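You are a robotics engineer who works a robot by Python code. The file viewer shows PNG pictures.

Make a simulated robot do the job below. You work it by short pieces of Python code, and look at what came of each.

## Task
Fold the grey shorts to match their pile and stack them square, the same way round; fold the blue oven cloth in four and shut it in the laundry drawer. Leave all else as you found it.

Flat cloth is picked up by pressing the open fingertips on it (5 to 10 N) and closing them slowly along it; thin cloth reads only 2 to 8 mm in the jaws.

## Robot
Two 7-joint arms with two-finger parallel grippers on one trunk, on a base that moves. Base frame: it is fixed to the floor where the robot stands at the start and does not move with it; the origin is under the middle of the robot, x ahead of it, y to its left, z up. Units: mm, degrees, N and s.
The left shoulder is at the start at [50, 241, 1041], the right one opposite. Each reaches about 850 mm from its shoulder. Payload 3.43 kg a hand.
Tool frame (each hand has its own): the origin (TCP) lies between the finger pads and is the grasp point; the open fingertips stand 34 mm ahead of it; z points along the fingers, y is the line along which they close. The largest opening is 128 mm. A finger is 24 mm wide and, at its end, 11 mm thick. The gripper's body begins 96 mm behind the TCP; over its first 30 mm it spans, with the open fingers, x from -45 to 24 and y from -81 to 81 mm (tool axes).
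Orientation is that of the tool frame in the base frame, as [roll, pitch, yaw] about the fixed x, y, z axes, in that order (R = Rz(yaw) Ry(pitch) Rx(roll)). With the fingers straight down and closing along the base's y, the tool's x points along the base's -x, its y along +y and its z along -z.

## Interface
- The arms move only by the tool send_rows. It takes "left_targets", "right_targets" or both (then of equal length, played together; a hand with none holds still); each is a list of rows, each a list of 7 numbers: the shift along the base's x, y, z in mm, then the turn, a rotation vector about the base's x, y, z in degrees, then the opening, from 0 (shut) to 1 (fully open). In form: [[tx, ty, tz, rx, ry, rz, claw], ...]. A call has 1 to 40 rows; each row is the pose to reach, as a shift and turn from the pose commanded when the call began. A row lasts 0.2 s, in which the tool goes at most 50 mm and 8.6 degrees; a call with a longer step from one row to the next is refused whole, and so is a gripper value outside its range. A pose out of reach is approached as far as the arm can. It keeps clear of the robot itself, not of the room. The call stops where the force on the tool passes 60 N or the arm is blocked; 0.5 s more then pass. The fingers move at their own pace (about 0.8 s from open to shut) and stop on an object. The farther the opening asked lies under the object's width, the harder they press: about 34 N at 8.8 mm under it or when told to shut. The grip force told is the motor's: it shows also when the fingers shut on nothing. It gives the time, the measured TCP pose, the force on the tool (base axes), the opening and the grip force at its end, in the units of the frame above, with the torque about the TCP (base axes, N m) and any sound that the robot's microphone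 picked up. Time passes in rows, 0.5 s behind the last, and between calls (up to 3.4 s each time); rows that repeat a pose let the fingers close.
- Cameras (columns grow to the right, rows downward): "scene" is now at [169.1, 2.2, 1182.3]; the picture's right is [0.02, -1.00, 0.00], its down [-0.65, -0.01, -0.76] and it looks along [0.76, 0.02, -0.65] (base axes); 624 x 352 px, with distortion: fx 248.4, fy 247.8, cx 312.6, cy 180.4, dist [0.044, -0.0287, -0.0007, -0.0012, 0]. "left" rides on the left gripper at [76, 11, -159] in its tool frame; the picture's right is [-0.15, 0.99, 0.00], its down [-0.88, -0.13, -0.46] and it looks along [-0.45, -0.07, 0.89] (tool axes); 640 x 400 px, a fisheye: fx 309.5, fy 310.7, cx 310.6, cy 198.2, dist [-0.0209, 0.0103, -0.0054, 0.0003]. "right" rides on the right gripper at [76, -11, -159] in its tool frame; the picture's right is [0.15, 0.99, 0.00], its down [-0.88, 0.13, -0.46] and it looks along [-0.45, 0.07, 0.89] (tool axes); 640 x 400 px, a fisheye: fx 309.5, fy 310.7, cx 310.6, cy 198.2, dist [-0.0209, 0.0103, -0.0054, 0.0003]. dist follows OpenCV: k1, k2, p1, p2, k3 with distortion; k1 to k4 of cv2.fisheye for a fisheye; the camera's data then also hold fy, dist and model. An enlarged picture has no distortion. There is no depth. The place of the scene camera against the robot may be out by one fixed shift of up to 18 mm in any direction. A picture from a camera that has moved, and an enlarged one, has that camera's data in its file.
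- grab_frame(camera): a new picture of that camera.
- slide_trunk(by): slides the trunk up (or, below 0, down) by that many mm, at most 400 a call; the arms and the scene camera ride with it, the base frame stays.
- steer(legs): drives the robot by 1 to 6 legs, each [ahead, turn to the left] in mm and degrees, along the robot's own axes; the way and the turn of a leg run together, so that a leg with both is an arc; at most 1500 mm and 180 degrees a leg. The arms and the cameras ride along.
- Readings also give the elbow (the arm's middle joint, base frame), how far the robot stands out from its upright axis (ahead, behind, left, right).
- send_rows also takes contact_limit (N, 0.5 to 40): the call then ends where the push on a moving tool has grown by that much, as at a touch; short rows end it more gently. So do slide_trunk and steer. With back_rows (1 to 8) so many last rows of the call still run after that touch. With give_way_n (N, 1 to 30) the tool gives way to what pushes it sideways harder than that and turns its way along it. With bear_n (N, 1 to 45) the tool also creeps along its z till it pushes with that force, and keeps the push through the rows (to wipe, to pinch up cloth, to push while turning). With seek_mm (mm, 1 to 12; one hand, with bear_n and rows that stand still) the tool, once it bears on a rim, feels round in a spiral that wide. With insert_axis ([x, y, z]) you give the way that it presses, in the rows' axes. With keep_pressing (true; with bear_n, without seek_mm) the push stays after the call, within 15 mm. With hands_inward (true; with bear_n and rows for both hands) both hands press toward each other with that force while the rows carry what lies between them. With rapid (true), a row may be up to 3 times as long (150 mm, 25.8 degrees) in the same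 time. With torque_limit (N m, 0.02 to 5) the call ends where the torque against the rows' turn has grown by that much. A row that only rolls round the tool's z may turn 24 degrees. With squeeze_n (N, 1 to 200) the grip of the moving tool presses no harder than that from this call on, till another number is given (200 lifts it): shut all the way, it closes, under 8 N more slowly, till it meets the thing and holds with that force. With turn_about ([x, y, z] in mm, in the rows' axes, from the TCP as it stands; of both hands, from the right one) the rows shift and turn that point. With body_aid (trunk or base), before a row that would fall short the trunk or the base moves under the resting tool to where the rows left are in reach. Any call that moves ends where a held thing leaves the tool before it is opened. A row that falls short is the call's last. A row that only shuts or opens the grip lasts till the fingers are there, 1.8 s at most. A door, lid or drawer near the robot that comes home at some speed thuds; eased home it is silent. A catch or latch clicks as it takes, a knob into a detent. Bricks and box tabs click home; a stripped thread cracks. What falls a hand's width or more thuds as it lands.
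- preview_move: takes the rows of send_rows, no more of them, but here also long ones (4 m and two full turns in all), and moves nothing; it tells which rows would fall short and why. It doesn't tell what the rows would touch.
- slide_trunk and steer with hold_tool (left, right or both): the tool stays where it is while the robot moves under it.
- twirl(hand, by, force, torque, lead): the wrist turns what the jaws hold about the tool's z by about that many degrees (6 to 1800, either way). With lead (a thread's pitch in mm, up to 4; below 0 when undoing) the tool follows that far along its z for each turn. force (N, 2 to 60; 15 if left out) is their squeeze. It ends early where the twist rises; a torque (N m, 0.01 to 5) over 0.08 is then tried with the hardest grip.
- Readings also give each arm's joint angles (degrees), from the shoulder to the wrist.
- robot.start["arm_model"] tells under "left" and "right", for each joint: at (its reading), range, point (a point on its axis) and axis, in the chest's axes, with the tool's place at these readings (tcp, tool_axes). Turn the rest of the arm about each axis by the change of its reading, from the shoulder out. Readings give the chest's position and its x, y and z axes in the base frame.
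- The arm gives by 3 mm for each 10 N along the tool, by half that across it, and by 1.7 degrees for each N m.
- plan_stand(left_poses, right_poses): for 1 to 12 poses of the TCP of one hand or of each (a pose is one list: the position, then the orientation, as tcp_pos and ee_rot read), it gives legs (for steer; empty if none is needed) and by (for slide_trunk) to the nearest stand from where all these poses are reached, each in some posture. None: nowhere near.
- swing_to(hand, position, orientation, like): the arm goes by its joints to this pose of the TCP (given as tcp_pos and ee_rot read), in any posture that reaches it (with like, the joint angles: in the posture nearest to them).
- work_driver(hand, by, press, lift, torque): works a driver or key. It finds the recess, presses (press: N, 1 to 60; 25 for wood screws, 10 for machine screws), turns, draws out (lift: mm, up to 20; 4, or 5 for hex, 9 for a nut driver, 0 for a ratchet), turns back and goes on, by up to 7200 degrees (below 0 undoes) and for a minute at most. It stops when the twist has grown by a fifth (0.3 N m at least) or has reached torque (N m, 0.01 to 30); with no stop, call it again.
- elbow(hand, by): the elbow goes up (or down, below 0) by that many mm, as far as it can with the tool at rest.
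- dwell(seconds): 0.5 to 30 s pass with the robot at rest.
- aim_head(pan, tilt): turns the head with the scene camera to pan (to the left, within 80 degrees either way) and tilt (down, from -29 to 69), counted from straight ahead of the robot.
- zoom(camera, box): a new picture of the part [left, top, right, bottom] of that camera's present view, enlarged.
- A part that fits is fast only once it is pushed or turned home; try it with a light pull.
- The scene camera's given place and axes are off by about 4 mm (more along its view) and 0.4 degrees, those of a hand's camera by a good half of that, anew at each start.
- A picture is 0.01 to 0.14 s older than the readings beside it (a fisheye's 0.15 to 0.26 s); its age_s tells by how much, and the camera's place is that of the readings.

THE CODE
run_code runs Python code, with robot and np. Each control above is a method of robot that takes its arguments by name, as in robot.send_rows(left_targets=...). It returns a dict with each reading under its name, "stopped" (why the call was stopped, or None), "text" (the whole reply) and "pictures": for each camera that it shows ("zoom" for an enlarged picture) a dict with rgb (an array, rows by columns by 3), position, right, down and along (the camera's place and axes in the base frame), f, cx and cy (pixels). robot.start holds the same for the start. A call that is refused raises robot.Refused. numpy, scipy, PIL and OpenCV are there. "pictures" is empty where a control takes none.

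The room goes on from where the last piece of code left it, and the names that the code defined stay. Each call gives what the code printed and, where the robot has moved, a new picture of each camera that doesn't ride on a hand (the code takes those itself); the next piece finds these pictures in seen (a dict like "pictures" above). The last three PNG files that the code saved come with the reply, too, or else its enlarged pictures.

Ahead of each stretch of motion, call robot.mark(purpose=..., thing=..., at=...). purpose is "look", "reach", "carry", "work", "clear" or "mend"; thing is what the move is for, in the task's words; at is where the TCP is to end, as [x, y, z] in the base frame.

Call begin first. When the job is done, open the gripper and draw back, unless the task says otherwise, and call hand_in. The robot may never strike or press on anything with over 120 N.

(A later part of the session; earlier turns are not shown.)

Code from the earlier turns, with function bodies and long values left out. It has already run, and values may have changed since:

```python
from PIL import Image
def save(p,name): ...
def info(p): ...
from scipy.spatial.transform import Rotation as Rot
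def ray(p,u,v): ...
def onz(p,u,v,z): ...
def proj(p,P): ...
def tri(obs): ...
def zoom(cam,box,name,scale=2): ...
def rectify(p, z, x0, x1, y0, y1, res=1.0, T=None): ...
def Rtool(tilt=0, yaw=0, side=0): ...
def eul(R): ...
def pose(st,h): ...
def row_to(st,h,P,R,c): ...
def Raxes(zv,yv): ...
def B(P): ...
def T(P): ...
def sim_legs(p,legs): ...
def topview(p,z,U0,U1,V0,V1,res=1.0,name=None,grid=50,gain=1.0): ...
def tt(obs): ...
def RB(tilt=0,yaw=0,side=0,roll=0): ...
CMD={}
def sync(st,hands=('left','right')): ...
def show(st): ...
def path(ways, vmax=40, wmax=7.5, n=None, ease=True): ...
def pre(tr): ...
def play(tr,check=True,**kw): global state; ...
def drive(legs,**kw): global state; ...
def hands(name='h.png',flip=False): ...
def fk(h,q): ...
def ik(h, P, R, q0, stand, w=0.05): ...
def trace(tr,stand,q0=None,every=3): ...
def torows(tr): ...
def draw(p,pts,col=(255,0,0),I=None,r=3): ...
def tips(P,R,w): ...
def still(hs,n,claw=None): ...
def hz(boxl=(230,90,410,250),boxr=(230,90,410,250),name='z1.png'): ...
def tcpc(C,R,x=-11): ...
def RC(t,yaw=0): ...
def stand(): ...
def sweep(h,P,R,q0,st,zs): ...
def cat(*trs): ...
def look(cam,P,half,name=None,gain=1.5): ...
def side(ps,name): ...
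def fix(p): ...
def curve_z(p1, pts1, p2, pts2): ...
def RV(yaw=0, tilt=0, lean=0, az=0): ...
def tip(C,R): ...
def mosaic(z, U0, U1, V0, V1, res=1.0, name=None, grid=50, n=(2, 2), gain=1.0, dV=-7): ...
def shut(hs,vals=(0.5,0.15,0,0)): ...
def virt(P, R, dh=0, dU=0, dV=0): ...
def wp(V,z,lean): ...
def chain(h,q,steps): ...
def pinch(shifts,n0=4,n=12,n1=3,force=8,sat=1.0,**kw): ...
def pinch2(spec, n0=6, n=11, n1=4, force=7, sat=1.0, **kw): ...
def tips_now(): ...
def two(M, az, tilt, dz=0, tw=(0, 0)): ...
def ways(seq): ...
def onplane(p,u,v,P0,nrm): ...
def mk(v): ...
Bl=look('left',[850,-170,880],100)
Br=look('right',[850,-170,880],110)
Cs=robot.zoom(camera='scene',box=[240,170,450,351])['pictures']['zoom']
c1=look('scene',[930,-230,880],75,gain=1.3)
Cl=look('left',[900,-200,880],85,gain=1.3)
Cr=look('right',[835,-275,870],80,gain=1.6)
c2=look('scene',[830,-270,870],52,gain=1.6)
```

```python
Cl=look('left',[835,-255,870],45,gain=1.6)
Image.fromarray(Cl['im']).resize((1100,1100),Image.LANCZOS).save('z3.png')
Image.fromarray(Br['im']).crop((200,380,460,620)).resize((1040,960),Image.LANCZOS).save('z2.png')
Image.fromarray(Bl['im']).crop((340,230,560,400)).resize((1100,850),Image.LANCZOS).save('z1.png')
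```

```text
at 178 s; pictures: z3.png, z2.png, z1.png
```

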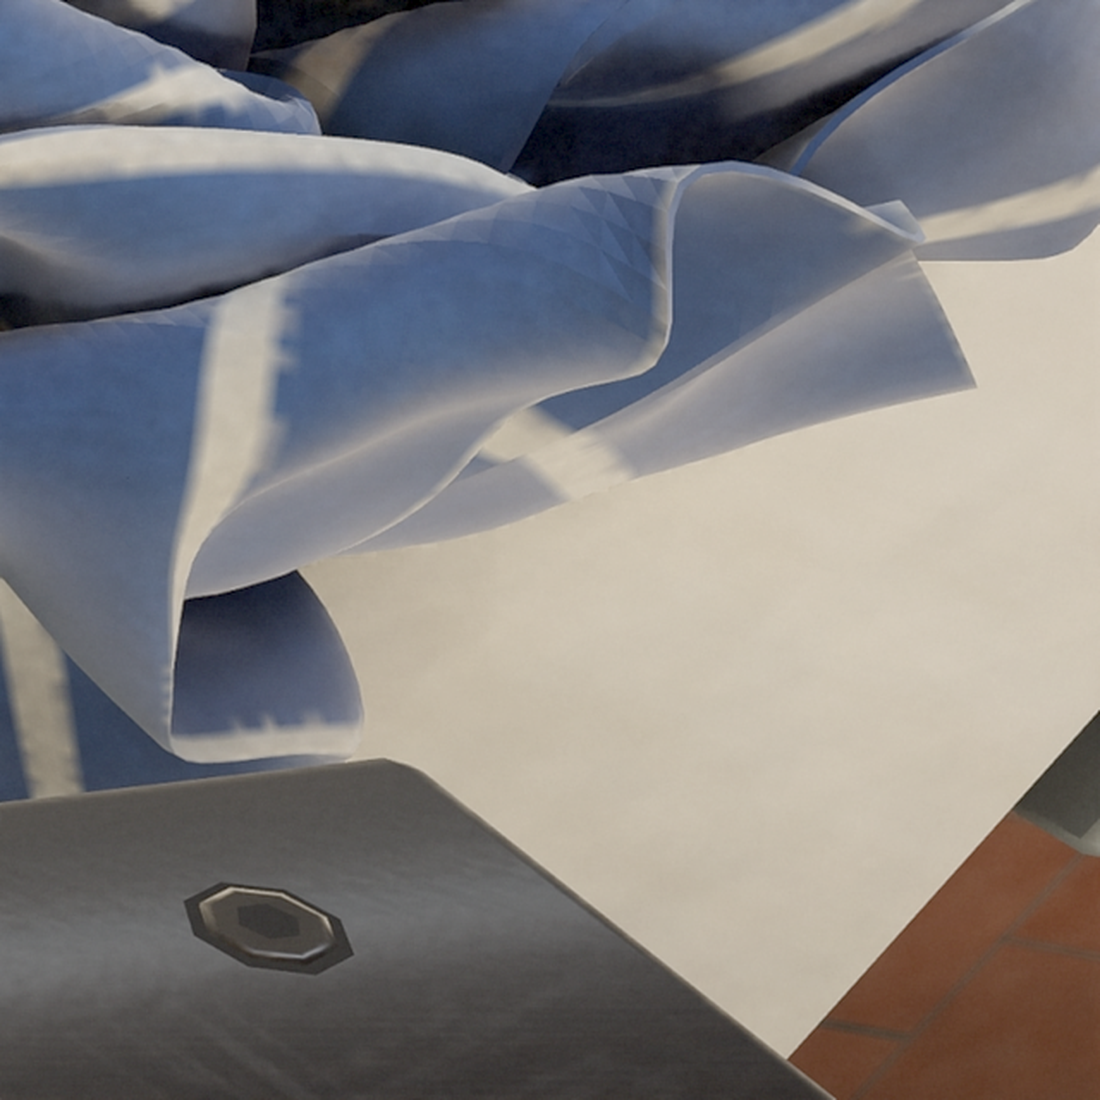

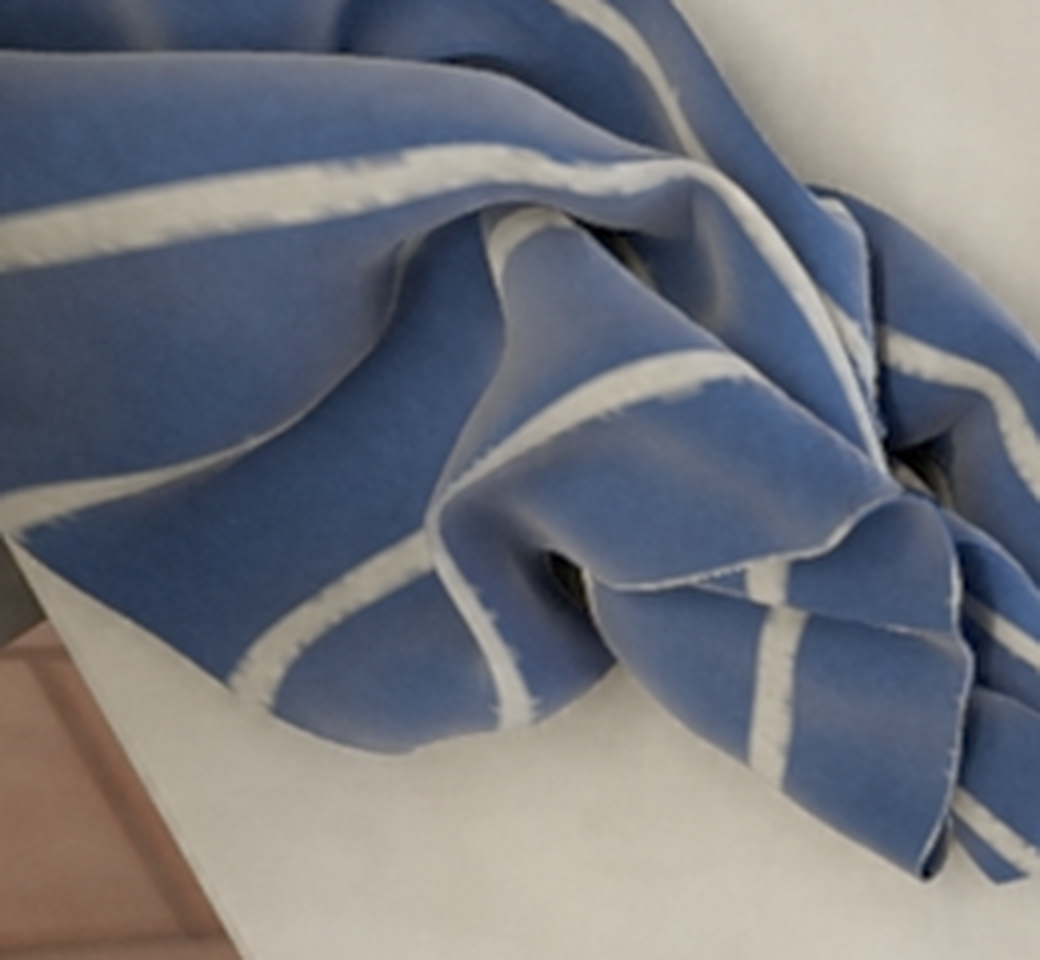

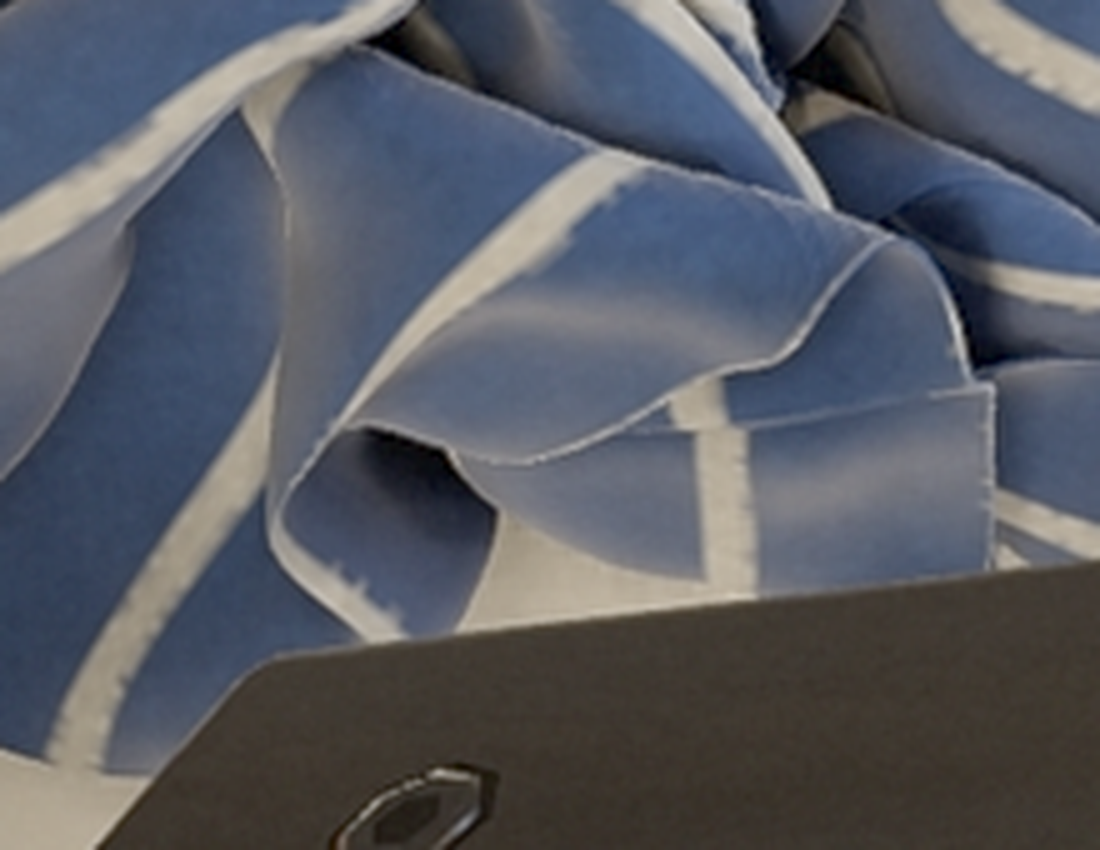

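```python
Sx=fix(seen['scene']); print(T(onz(Sx,252,309,851)),T(onz(Sx,277,325,851)),T(onz(Sx,268,283,855)))
robot.mark(purpose='reach',thing='blue oven cloth, open corner',at=B([770,-14,884]).tolist())
drive([[-200,0]])
state=robot.aim_head(pan=0,tilt=46)
Ra=RV(-90,0,0,-30)
play(path({'left':[([740,10,975],RV(-55,0),0.35),(tip([770,-16,890],Ra),Ra,0.28)],'right':[([760,-340,1040],RV(45,0),0.4),([800,-350,1060],RV(90,0),0.3)]},vmax=35,wmax=8))
L5,R5=hands()
a=look('left',[768,-12,851],90); topview(a,851,720,840,-80,40,0.2,'top.png',grid=10)
```

```text
[757.7  -5.1 851. ] [736.8 -44.5 851. ] [793.5 -26.1 855. ]
t 180.1 stopped None | robot [373.4 -90.6] -0.1 chest z 1161.7
  left [659.7  40.1 997.8] z [-0.0, -0.0, -1.0] y [0.35, -0.94, 0.0] F [-1.   0.7 -1.6] w 63.5 g 0.1 q [124, 39, -108, 134, -66, 75, 108]
  right [ 678.8 -300.6 1010.3] z [0.01, -0.0, -1.0] y [0.0, -1.0, 0.0] F [ 0.5  0.2 -2. ] w 96.0 g 0.0 q [129, 56, -112, 134, -68, 83, 72]
t 185.6 stopped None | robot [372.9 -90.6] -0.1 chest z 1161.6
  left [769.  -16.  923.8] z [0.0, 0.0, -1.0] y [-0.87, 0.5, -0.0] F [-0.6  1.1 -0.6] w 36.5 g 0.0 q [100, 26, -102, 109, -83, 79, -38]
  right [ 799.5 -349.8 1059.7] z [-0.0, -0.0, -1.0] y [1.0, -0.0, -0.0] F [ 0.1  0.  -1.4] w 38.8 g 0.0 q [121, 53, -105, 105, -69, 95, -39]
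   left joints allow a turn about the tool's z of : [130.0, -230.0]
   right joints allow a turn about the tool's z of : [220.0, -130.0]
at 186 s; pictures: scene, h.png, top.png
```

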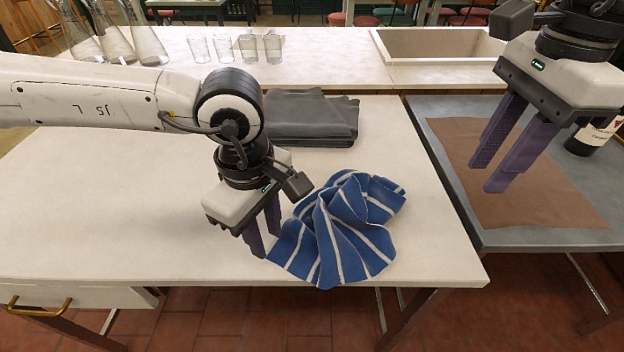

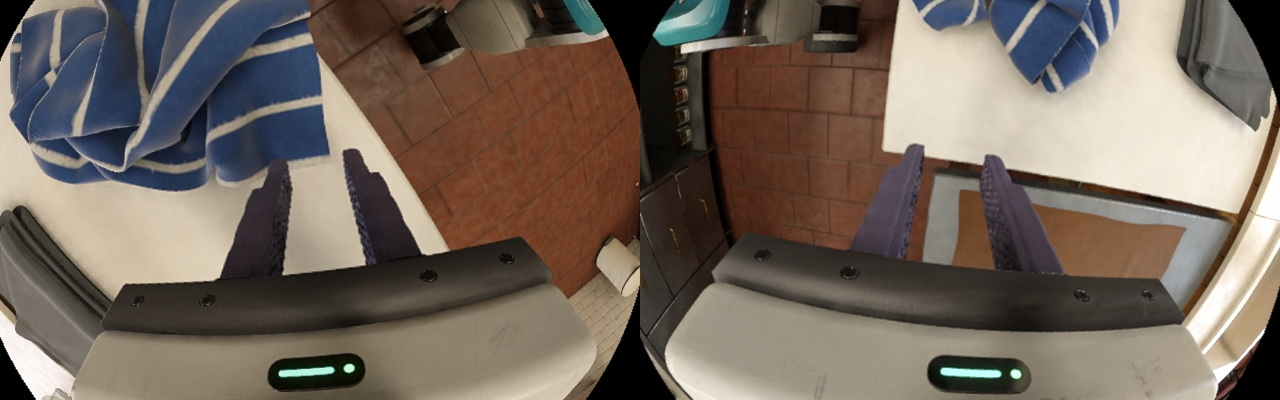

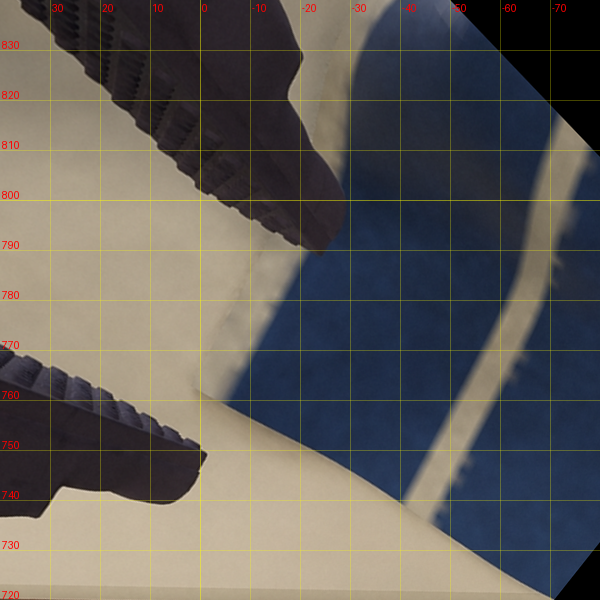

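```python
sync(state); CMD['left'][2]=0.28
play(path({'left':[(tip([769,-21,855],Ra),Ra,0.28)]},n=3))
robot.mark(purpose='work',thing='blue oven cloth, draw it out by its corner',at=B([830,230,960]).tolist())
pinch2({'left':([11,-6,0],None)},n0=5,n=8,n1=4,force=7)
a=look('left',[780,-27,860],80,'z1.png')
```

```text
t 187.2 stopped None | robot [372.9 -90.6] -0.1 chest z 1162.2
  left [770.3 -20.9 889.1] z [0.0, -0.0, -1.0] y [-0.87, 0.5, -0.0] F [-0.9  0.8 -0.2] w 36.5 g 0.1 q [97, 24, -105, 108, -87, 76, -38]
  right [ 799.4 -350.  1059.6] z [0.0, -0.0, -1.0] y [1.0, 0.0, 0.0] F [ 0.4  0.2 -1.8] w 38.8 g 0.0 q [121, 53, -105, 105, -69, 95, -39]
   left joints allow a turn about the tool's z of : [130.0, -210.0]
t 191.3 stopped None | robot [372.8 -90.5] -0.1 chest z 1162.2
  left [780.9 -27.  885.5] z [-0.0, -0.0, -1.0] y [-0.87, 0.5, -0.0] F [-2.1  1.9  9. ] w 2.8 g 3.6 q [96, 23, -105, 104, -87, 75, -39]
  right [ 798.9 -349.9 1060. ] z [0.0, -0.0, -1.0] y [1.0, 0.0, 0.0] F [ 0.4  0.1 -0.9] w 38.8 g 0.1 q [121, 53, -105, 105, -69, 95, -39]
   left_mean force : [-1.5, 1.62, 6.83]
   right_mean force : [0.44, -0.01, -0.91]
   left joints allow a turn about the tool's z of : [130.0, -210.0]
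at 191 s; pictures: scene, z1.png
```

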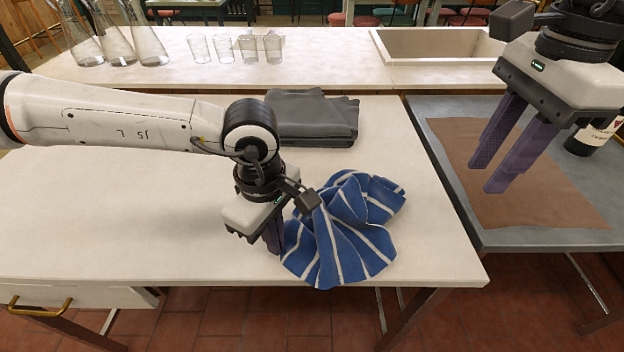

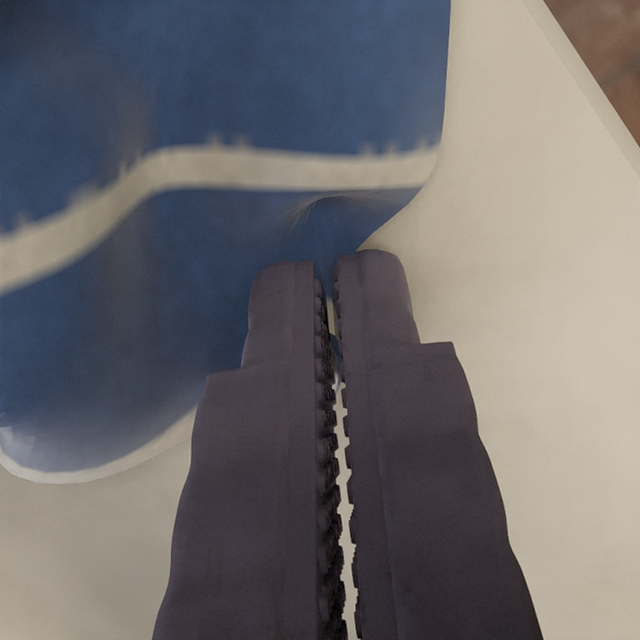

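```python
t1=still(['left'],2,0)
t2=path({'left':[([782,-10,935],RV(-90,0,0,-27),0),([795,90,975],RV(-90,0,-5,-12),0),([800,205,985],RV(-90,0,-10,0),0)]},vmax=30)
play(cat(t1,t2))
L5,R5=hands()
z=zoom('scene',[130,130,450,320],'z2.png')
```

```text
t 194.6 stopped None | robot [372.9 -90.6] -0.1 chest z 1162.6
  left [800.4 205.  981.4] z [-0.0, -0.17, -0.99] y [-1.0, 0.0, 0.0] F [-1.7  0.6 -0.8] w 2.8 g 3.9 q [105, 65, -99, 107, -75, 86, -48]
  right [ 799.6 -350.1 1059.6] z [0.0, -0.0, -1.0] y [1.0, 0.0, 0.0] F [ 0.2  0.7 -1.1] w 38.8 g 0.0 q [121, 53, -105, 105, -69, 95, -39]
   left joints allow a turn about the tool's z of : [120.0, -220.0]
at 195 s; pictures: scene, h.png, z2.png
```

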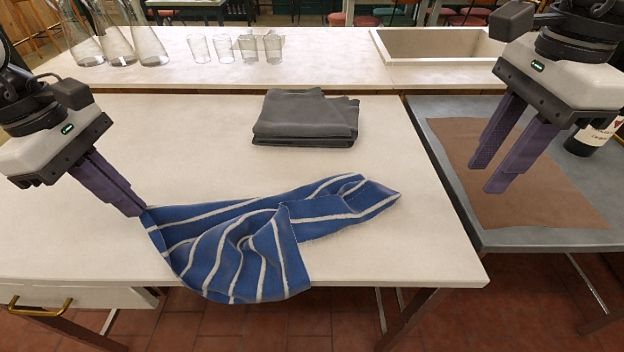

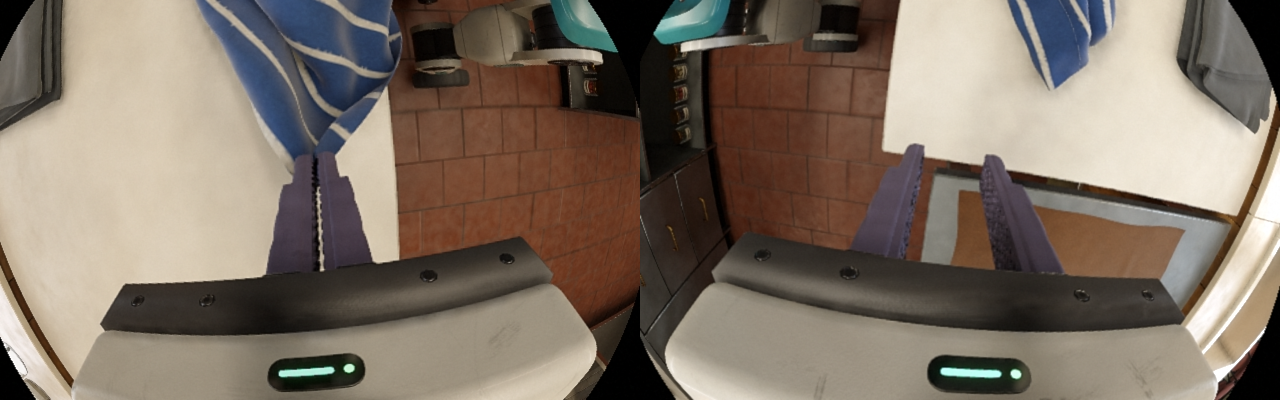

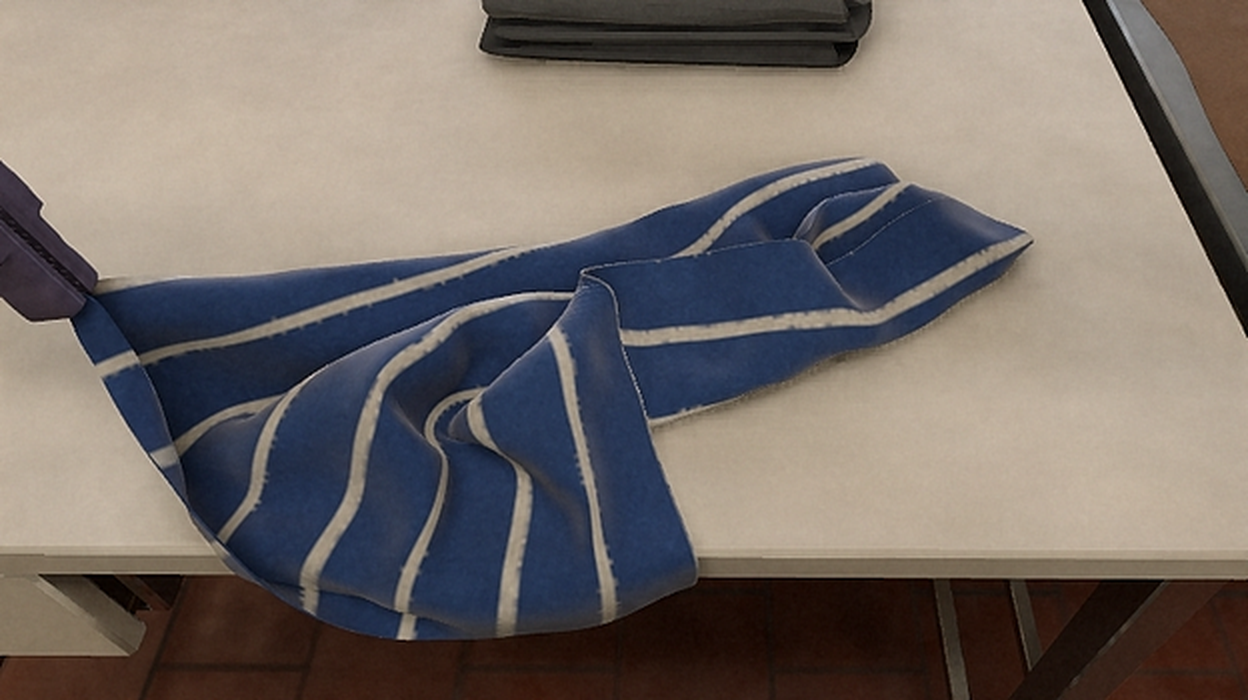

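```python
c=look('scene',[705,-70,845],60,gain=1.5); b=robot.zoom(camera='right',box=[190,0,330,40])['pictures']['zoom']; b['im']=(255*(b['rgb']/255.)**(1/1.5)).astype(np.uint8)
a=robot.zoom(camera='left',box=[330,0,450,50])['pictures']['zoom']; a['im']=(255*(a['rgb']/255.)**(1/1.5)).astype(np.uint8)
side([a,b],'z1.png'); Image.fromarray(c['im']).resize((1248,700),Image.LANCZOS).save('z2.png')
mosaic(855,620,1120,-420,260,0.6,'top.png',n=(2,2),gain=1.3)
```

```text
at 195 s; pictures: z1.png, z2.png, top.png
```

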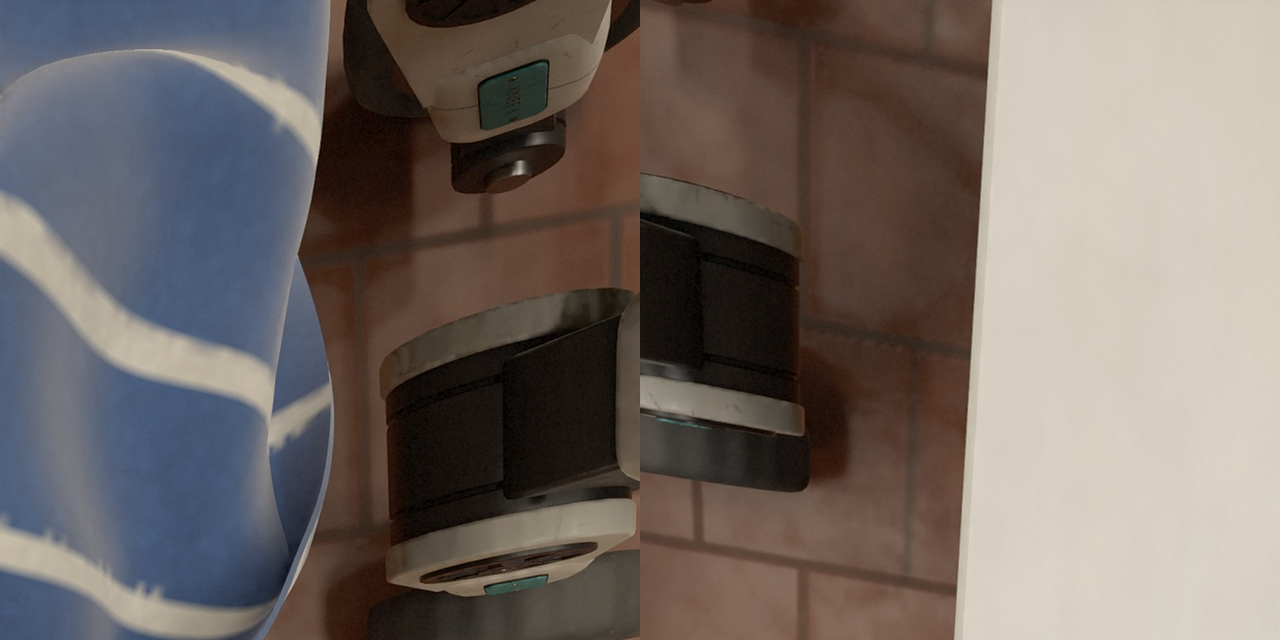

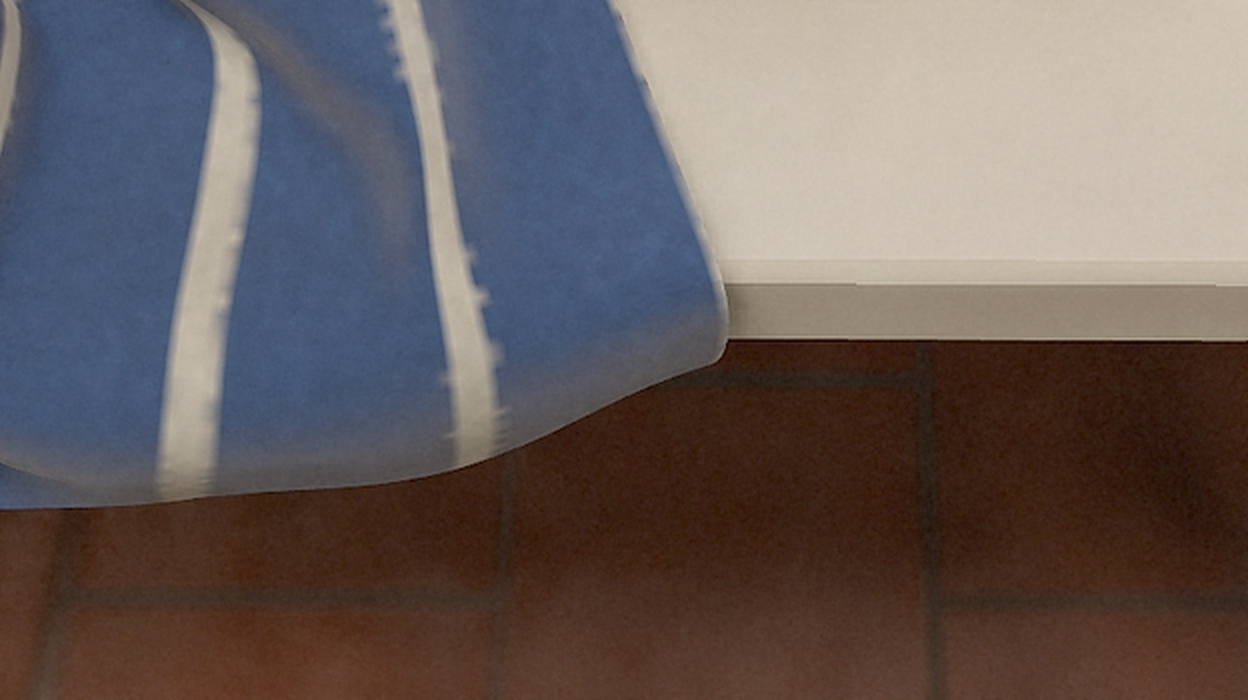

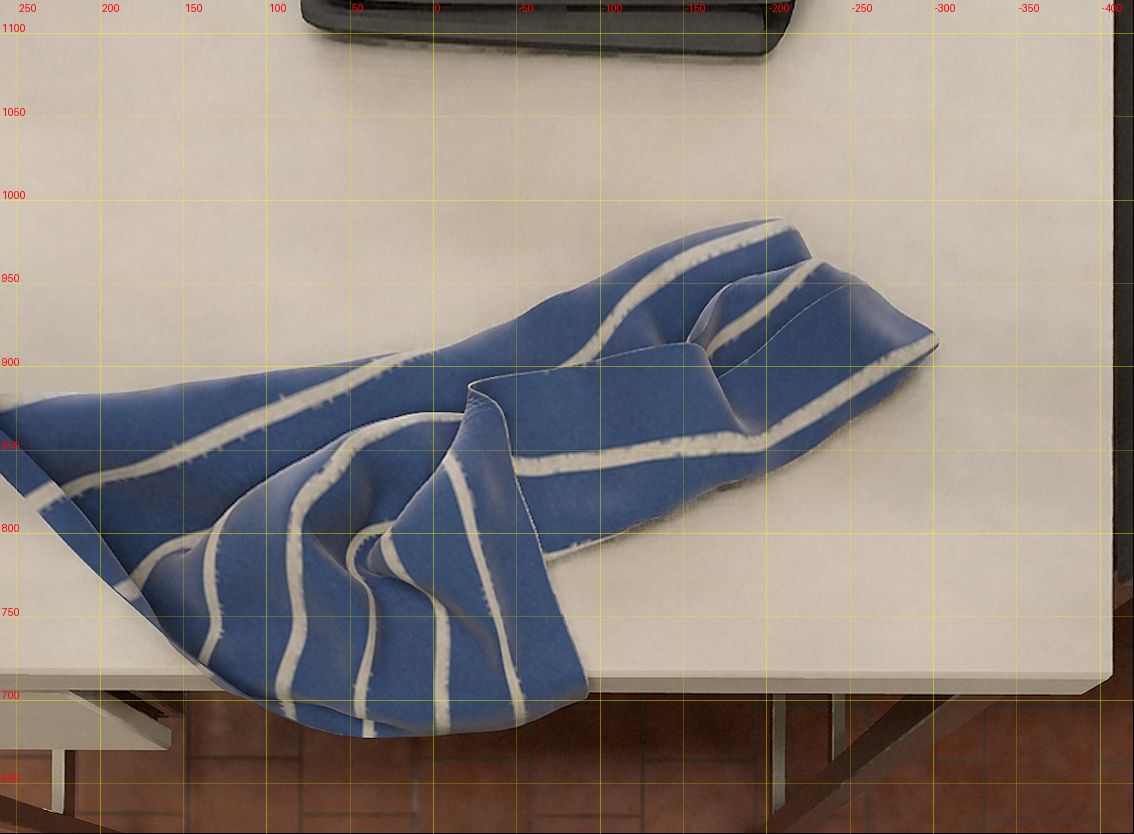

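```python
play(path({'left':[(tip([860,170,1120],RV(-90,20,-5)),RV(-90,20,-5),0),(tip([915,70,1335],RV(-90,48,0)),RV(-90,48,0),0)],
           'right':[([795,-320,1050],RV(90,10),0.35),([790,-290,1040],RV(90,20),0.4)]},vmax=35))
L5,R5=hands()
z=zoom('scene',[100,0,450,260],'z2.png')
```

```text
t 198.6 stopped None | robot [372.9 -90.6] -0.1 chest z 1161.7
  left [ 890.4   69.7 1354. ] z [0.74, 0.0, -0.67] y [-0.67, -0.0, -0.74] F [-0.8  0.5  1.5] w 2.8 g 2.9 q [137, 33, -86, 88, -90, 93, -34]
  right [ 790.4 -290.2 1040.2] z [0.34, 0.0, -0.94] y [0.94, 0.01, 0.34] F [-0.6 -0.7 -0.4] w 50.8 g 0.1 q [121, 53, -103, 127, -87, 82, -18]
   left joints allow a turn about the tool's z of : [130.0, -200.0]
   right joints allow a turn about the tool's z of : [190.0, -150.0]
at 199 s; pictures: scene, h.png, z2.png
```

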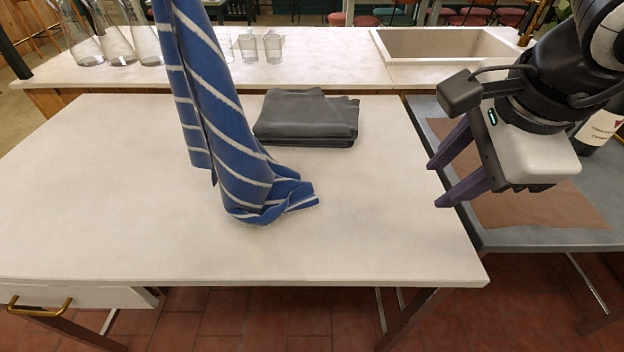

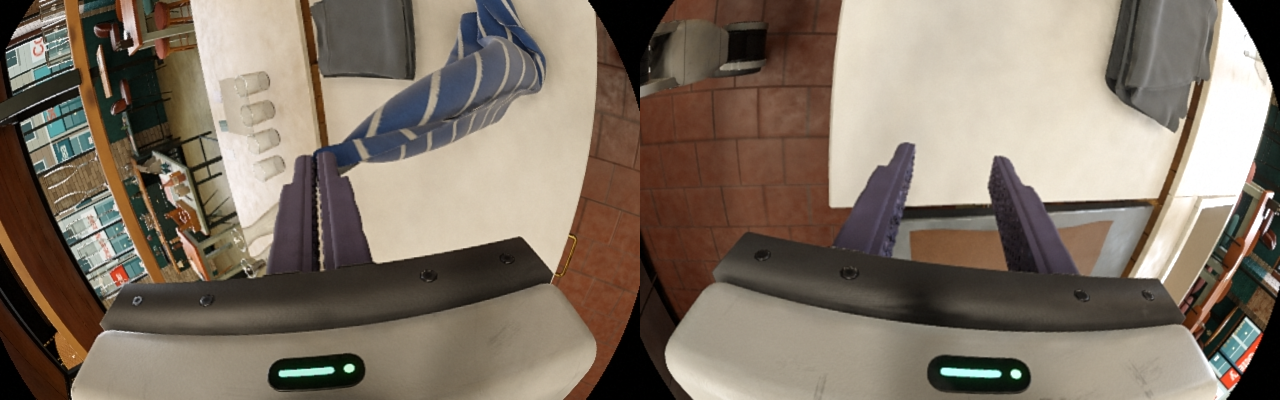

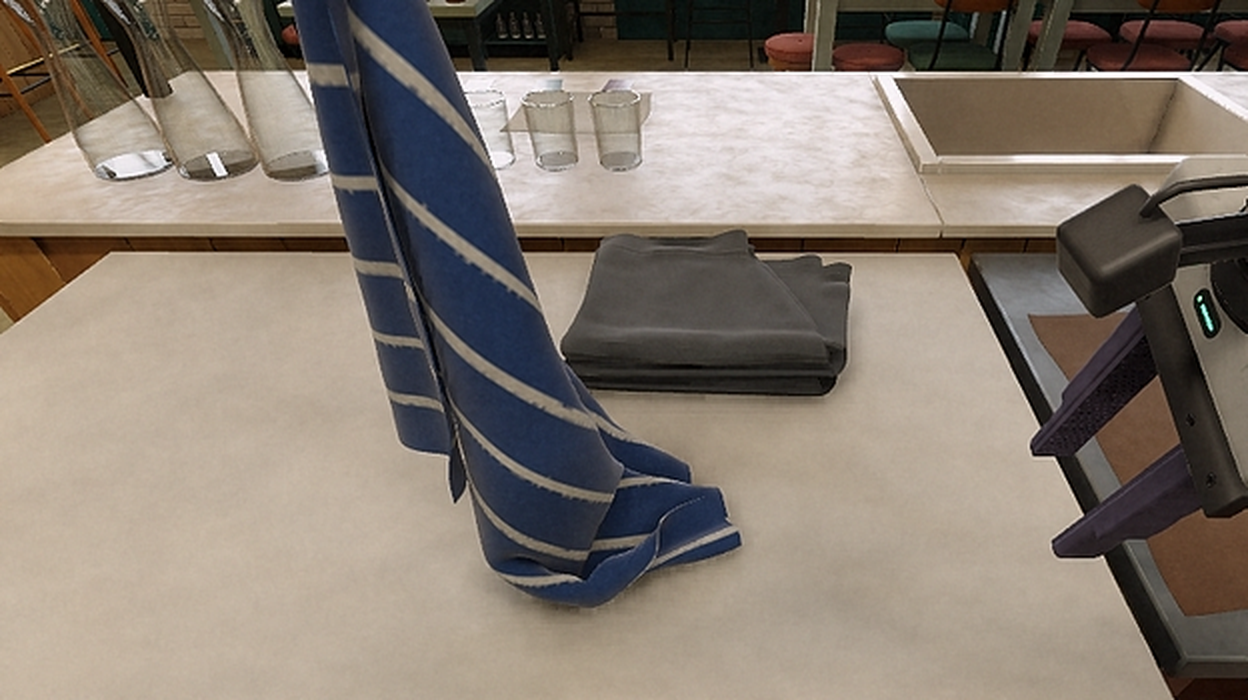

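```python
c=look('scene',[890,70,960],60,gain=1.6); Image.fromarray(c['im']).resize((1248,700),Image.LANCZOS).save('z2.png')
a=look('left',[890,70,980],70,gain=1.6)
b=robot.zoom(camera='right',box=[200,0,520,20])['pictures']['zoom']; b['im']=(255*(b['rgb']/255.)**(1/1.5)).astype(np.uint8)
side([a,b],'z1.png')
```

```text
at 200 s; pictures: z2.png, z1.png
```

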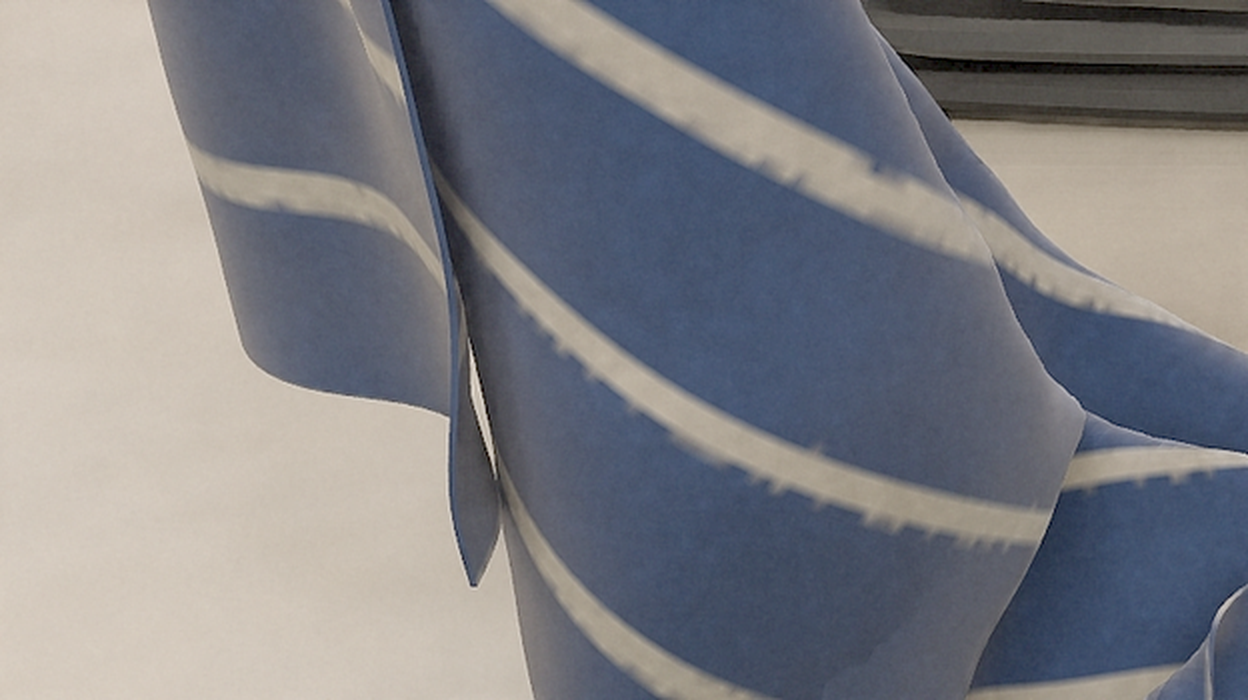

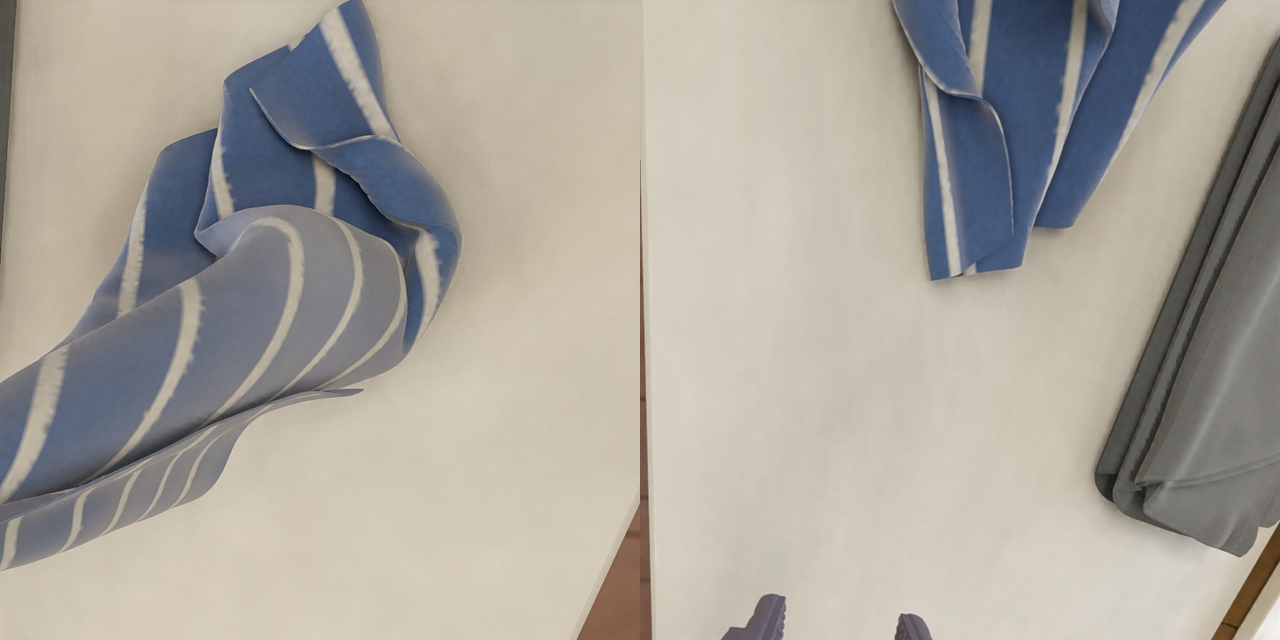

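```python
cf=fix(c)
print('B',tt([(cf,474/2,587/2),(a,362,391)]))
print('strip corner',tt([(cf,250/2,360/2),(a,208,492)]))
def curve3(p1,pts1,p2,pts2,zr=(860,1300)):
    out=[]; Q=np.array(pts2,float)
    Qd=np.vstack([np.linspace(Q[i],Q[i+1],80) for i in range(len(Q)-1)])
    for u,v in pts1:
        zs=np.arange(zr[0],zr[1],0.5); o,d=ray(p1,u,v); P=o+d*((zs-o[2])/d[2])[:,None]
        E=np.linalg.norm(proj(p2,P)[:,None]-Qd[None],axis=2).min(1); i=E.argmin()
        out.append((T(P[i]).round().tolist(),round(float(E[i]),1)))
    return out
print('cross edge',curve3(cf,[(452/2,500/2),(455/2,300/2),(425/2,150/2),(392/2,10/2)],a,[(362,391),(320,390),(275,399),(215,422),(150,455),(80,485),(0,505)]))
print('long edge',curve3(cf,[(498/2,520/2),(440/2,413/2),(350/2,396/2)],a,[(362,392),(320,397),(270,410),(245,430),(228,465),(208,492)]))
```

```text
B (array([835.6,  75.4, 955.4]), array([0.7, 0.7]))
strip corner (array([897.6, 134.8, 951.4]), array([1.7, 1.7]))
cross edge [([832.0, 71.0, 982.0], 2.3), ([935.0, 113.0, 933.0], 0.2), ([842.0, 60.0, 1047.0], 0.1), ([1053.0, 163.0, 920.0], 0.1)]
long edge [([861.0, 81.0, 946.0], 0.2), ([832.0, 68.0, 1001.0], 0.2), ([891.0, 117.0, 948.0], 0.1)]
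at 200 s; pictures: none, as the robot has not moved
```

```python
for t,az in [(60,15),(55,20),(50,25),(45,25),(60,30)]:
    Rb=RV(0,t,0,az); d=T(Rb.apply([0,0,1])); G=np.array([858,82,962])
    tr=path({'right':[([760,-120,1020],RV(40,35,0,az/2),0.3),(tip(G-d*65,Rb),Rb,0.26),(tip(G,Rb),Rb,0.26)]},vmax=35)
    print(t,az,end=' '); pre(tr)
```

```text
60 15 16 rows: every row is in reach
55 20 15 rows: every row is in reach
50 25 15 rows: every row is in reach
45 25 15 rows: every row is in reach
60 30 15 rows: every row is in reach
at 200 s; pictures: scene
```

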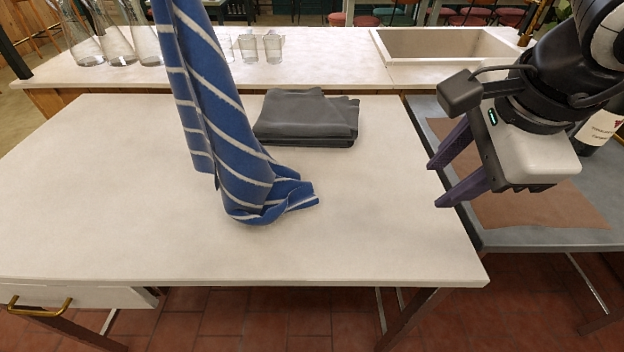

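```python
Rb=RV(0,60,0,15); d=T(Rb.apply([0,0,1])); G=np.array([858,82,962])
robot.mark(purpose='reach',thing='blue oven cloth, second corner',at=B(tip(G,Rb)).tolist())
play(path({'right':[([755,-120,1020],RV(40,35,0,7),0.3),(tip(G-d*60,Rb),Rb,0.26)]},vmax=35))
b=look('right',[845,76,965],100,gain=1.5); c=look('scene',[850,70,960],60,gain=1.6)
b['im']=np.array(draw({**b,'rgb':b['im']},tips(B(tip(G,Rb)),Rb,33),(0,255,0)))
side([b,c],'z1.png')
```

```text
t 203.7 stopped None | robot [372.9 -90.6] -0.1 chest z 1162.2
  left [ 890.5   69.7 1353.9] z [0.74, 0.0, -0.67] y [-0.67, -0.0, -0.74] F [-0.9  0.   1.2] w 2.8 g 3.6 q [137, 33, -86, 88, -90, 93, -34]
  right [ 779.4   60.2 1008.9] z [0.84, 0.22, -0.5] y [0.26, -0.97, 0.01] F [-0.1 -0.6 -0.4] w 32.8 g 0.0 q [107, -13, -105, 111, -137, 91, 118]
   right joints allow a turn about the tool's z of : [80.0, -30.0]
at 204 s; pictures: scene, z1.png
```

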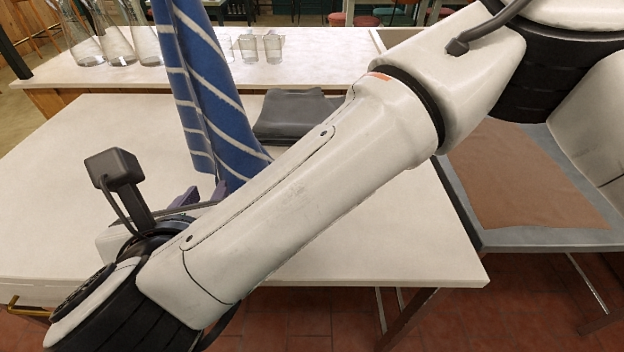

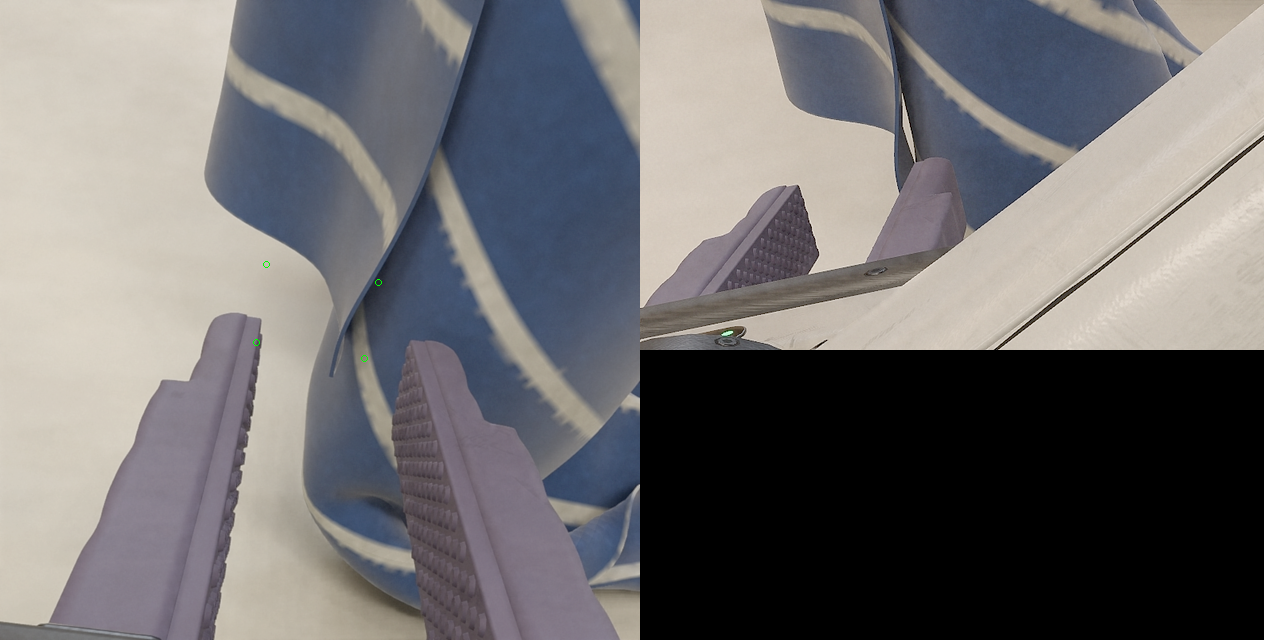

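```python
X,e=tt([(b,333,376),(a,362,391)]); print(X,e); print(tt([(b,333,376),(cf,474/2,587/2)]))
print(curve3(b,[(348,322),(378,275),(410,215)],a,[(362,391),(320,390),(275,399),(215,422),(150,455),(80,485),(0,505)],(940,1100)))
```

```text
[834.2  71.1 966.4] [1.9 1.9]
(array([826.3,  68.8, 970.5]), array([3.3, 3.3]))
[([850.0, 71.0, 971.0], 0.5), ([847.0, 66.0, 996.0], 3.4), ([842.0, 61.0, 1021.0], 3.9)]
at 204 s; pictures: none, as the robot has not moved
```

```python
G=np.array([856,79,968])
play(path({'right':[(tip(G,Rb),Rb,0.24)]},n=4))
b=look('right',[850,76,970],70,gain=1.5); a=look('left',[845,76,970],45,gain=1.6); side([b,a],'z1.png')
```

```text
t 205.0 stopped None | robot [372.9 -90.6] -0.1 chest z 1162.2
  left [ 890.5   69.9 1353.9] z [0.74, 0.0, -0.67] y [-0.67, -0.0, -0.74] F [-0.8  0.   1.2] w 2.8 g 3.4 q [137, 33, -86, 88, -90, 93, -34]
  right [827.6  70.7 984.9] z [0.84, 0.22, -0.5] y [0.26, -0.97, 0.01] F [-0.8 -0.8 -1.8] w 32.8 g 0.0 q [103, -12, -109, 103, -141, 83, 114]
   right joints allow a turn about the tool's z of : [80.0, -30.0]
at 205 s; pictures: scene, z1.png
```

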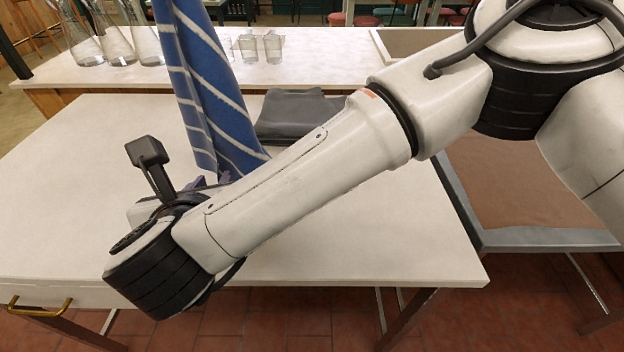

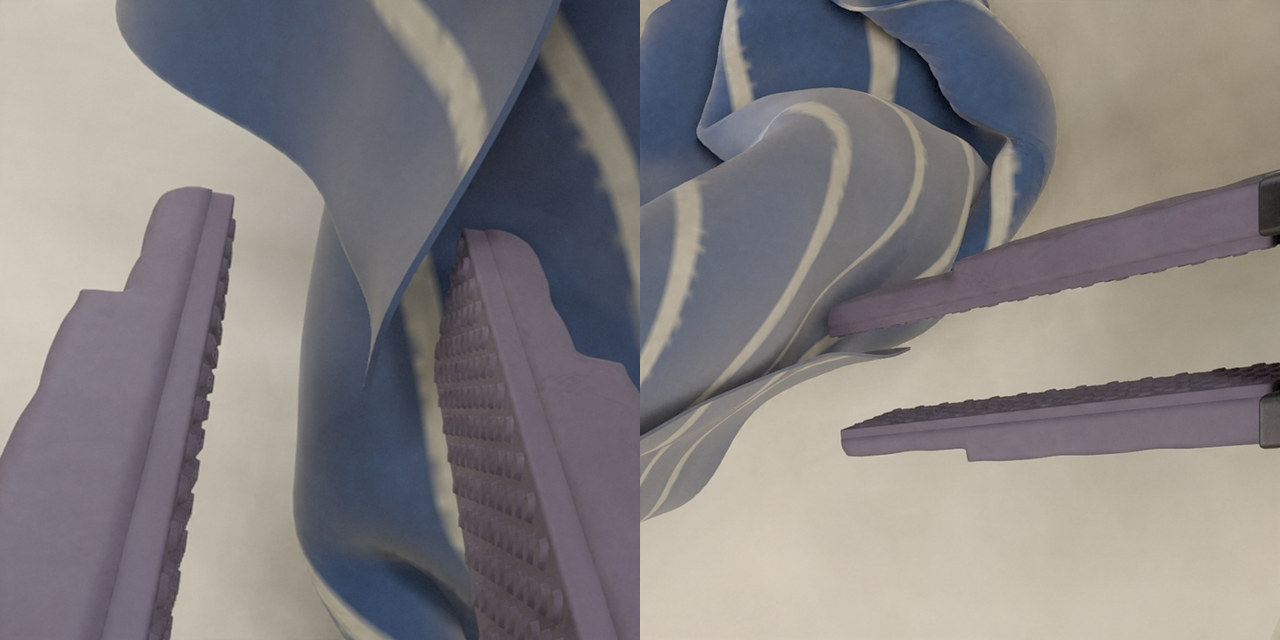

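```python
P,R=pose(state,'right')
for nm,o in (('tip',[(b,365,385),(a,270,348)]),('left finger top corner',[(b,234,196),(a,201,430)]),('right finger top corner',[(b,462,231),(a,190,333)])):
    X,e=tri(o); print(nm,R.inv().apply(X-P),e)
```

```text
tip [-5.   6.3 18.5] [1.0405868262107338, 1.040586826210731]
left finger top corner [ 17.5 -15.6  26.8] [0.4379035048069865, 0.43790350480699597]
right finger top corner [16.4 18.6 28.4] [0.32328257659873516, 0.32328257659863513]
at 205 s; pictures: none, as the robot has not moved
```

```python
p=T(CMD['right'][0])+T(Rb.apply([-3,2,10]))
t1=path({'right':[(p,Rb,0.24)]},n=1)
t2={'right':(np.tile(B(p),(5,1)),Rot.concatenate([Rb]*5),np.array([0.24,0.12,0,0,0]))}
play(cat(t1,t2))
b=look('right',[850,76,970],70,gain=1.5); a=look('left',[845,76,970],45,gain=1.6); side([b,a],'z1.png')
```

```text
t 207.5 stopped None | robot [372.9 -90.6] -0.1 chest z 1162.2
  left [ 890.5   69.9 1353.9] z [0.74, 0.0, -0.67] y [-0.67, -0.0, -0.74] F [-0.7  0.1  1.3] w 2.8 g 3.4 q [137, 33, -86, 88, -90, 93, -34]
  right [835.6  70.9 977.4] z [0.84, 0.22, -0.5] y [0.26, -0.96, 0.01] F [-0.6 -1.4 -0.2] w 2.0 g 34.0 q [102, -12, -111, 102, -142, 82, 114]
   left_mean force : [-0.71, 0.28, 1.25]
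   right_mean force : [-0.88, -1.19, -0.17]
   right joints allow a turn about the tool's z of : [80.0, -30.0]
at 208 s; pictures: scene, z1.png
```

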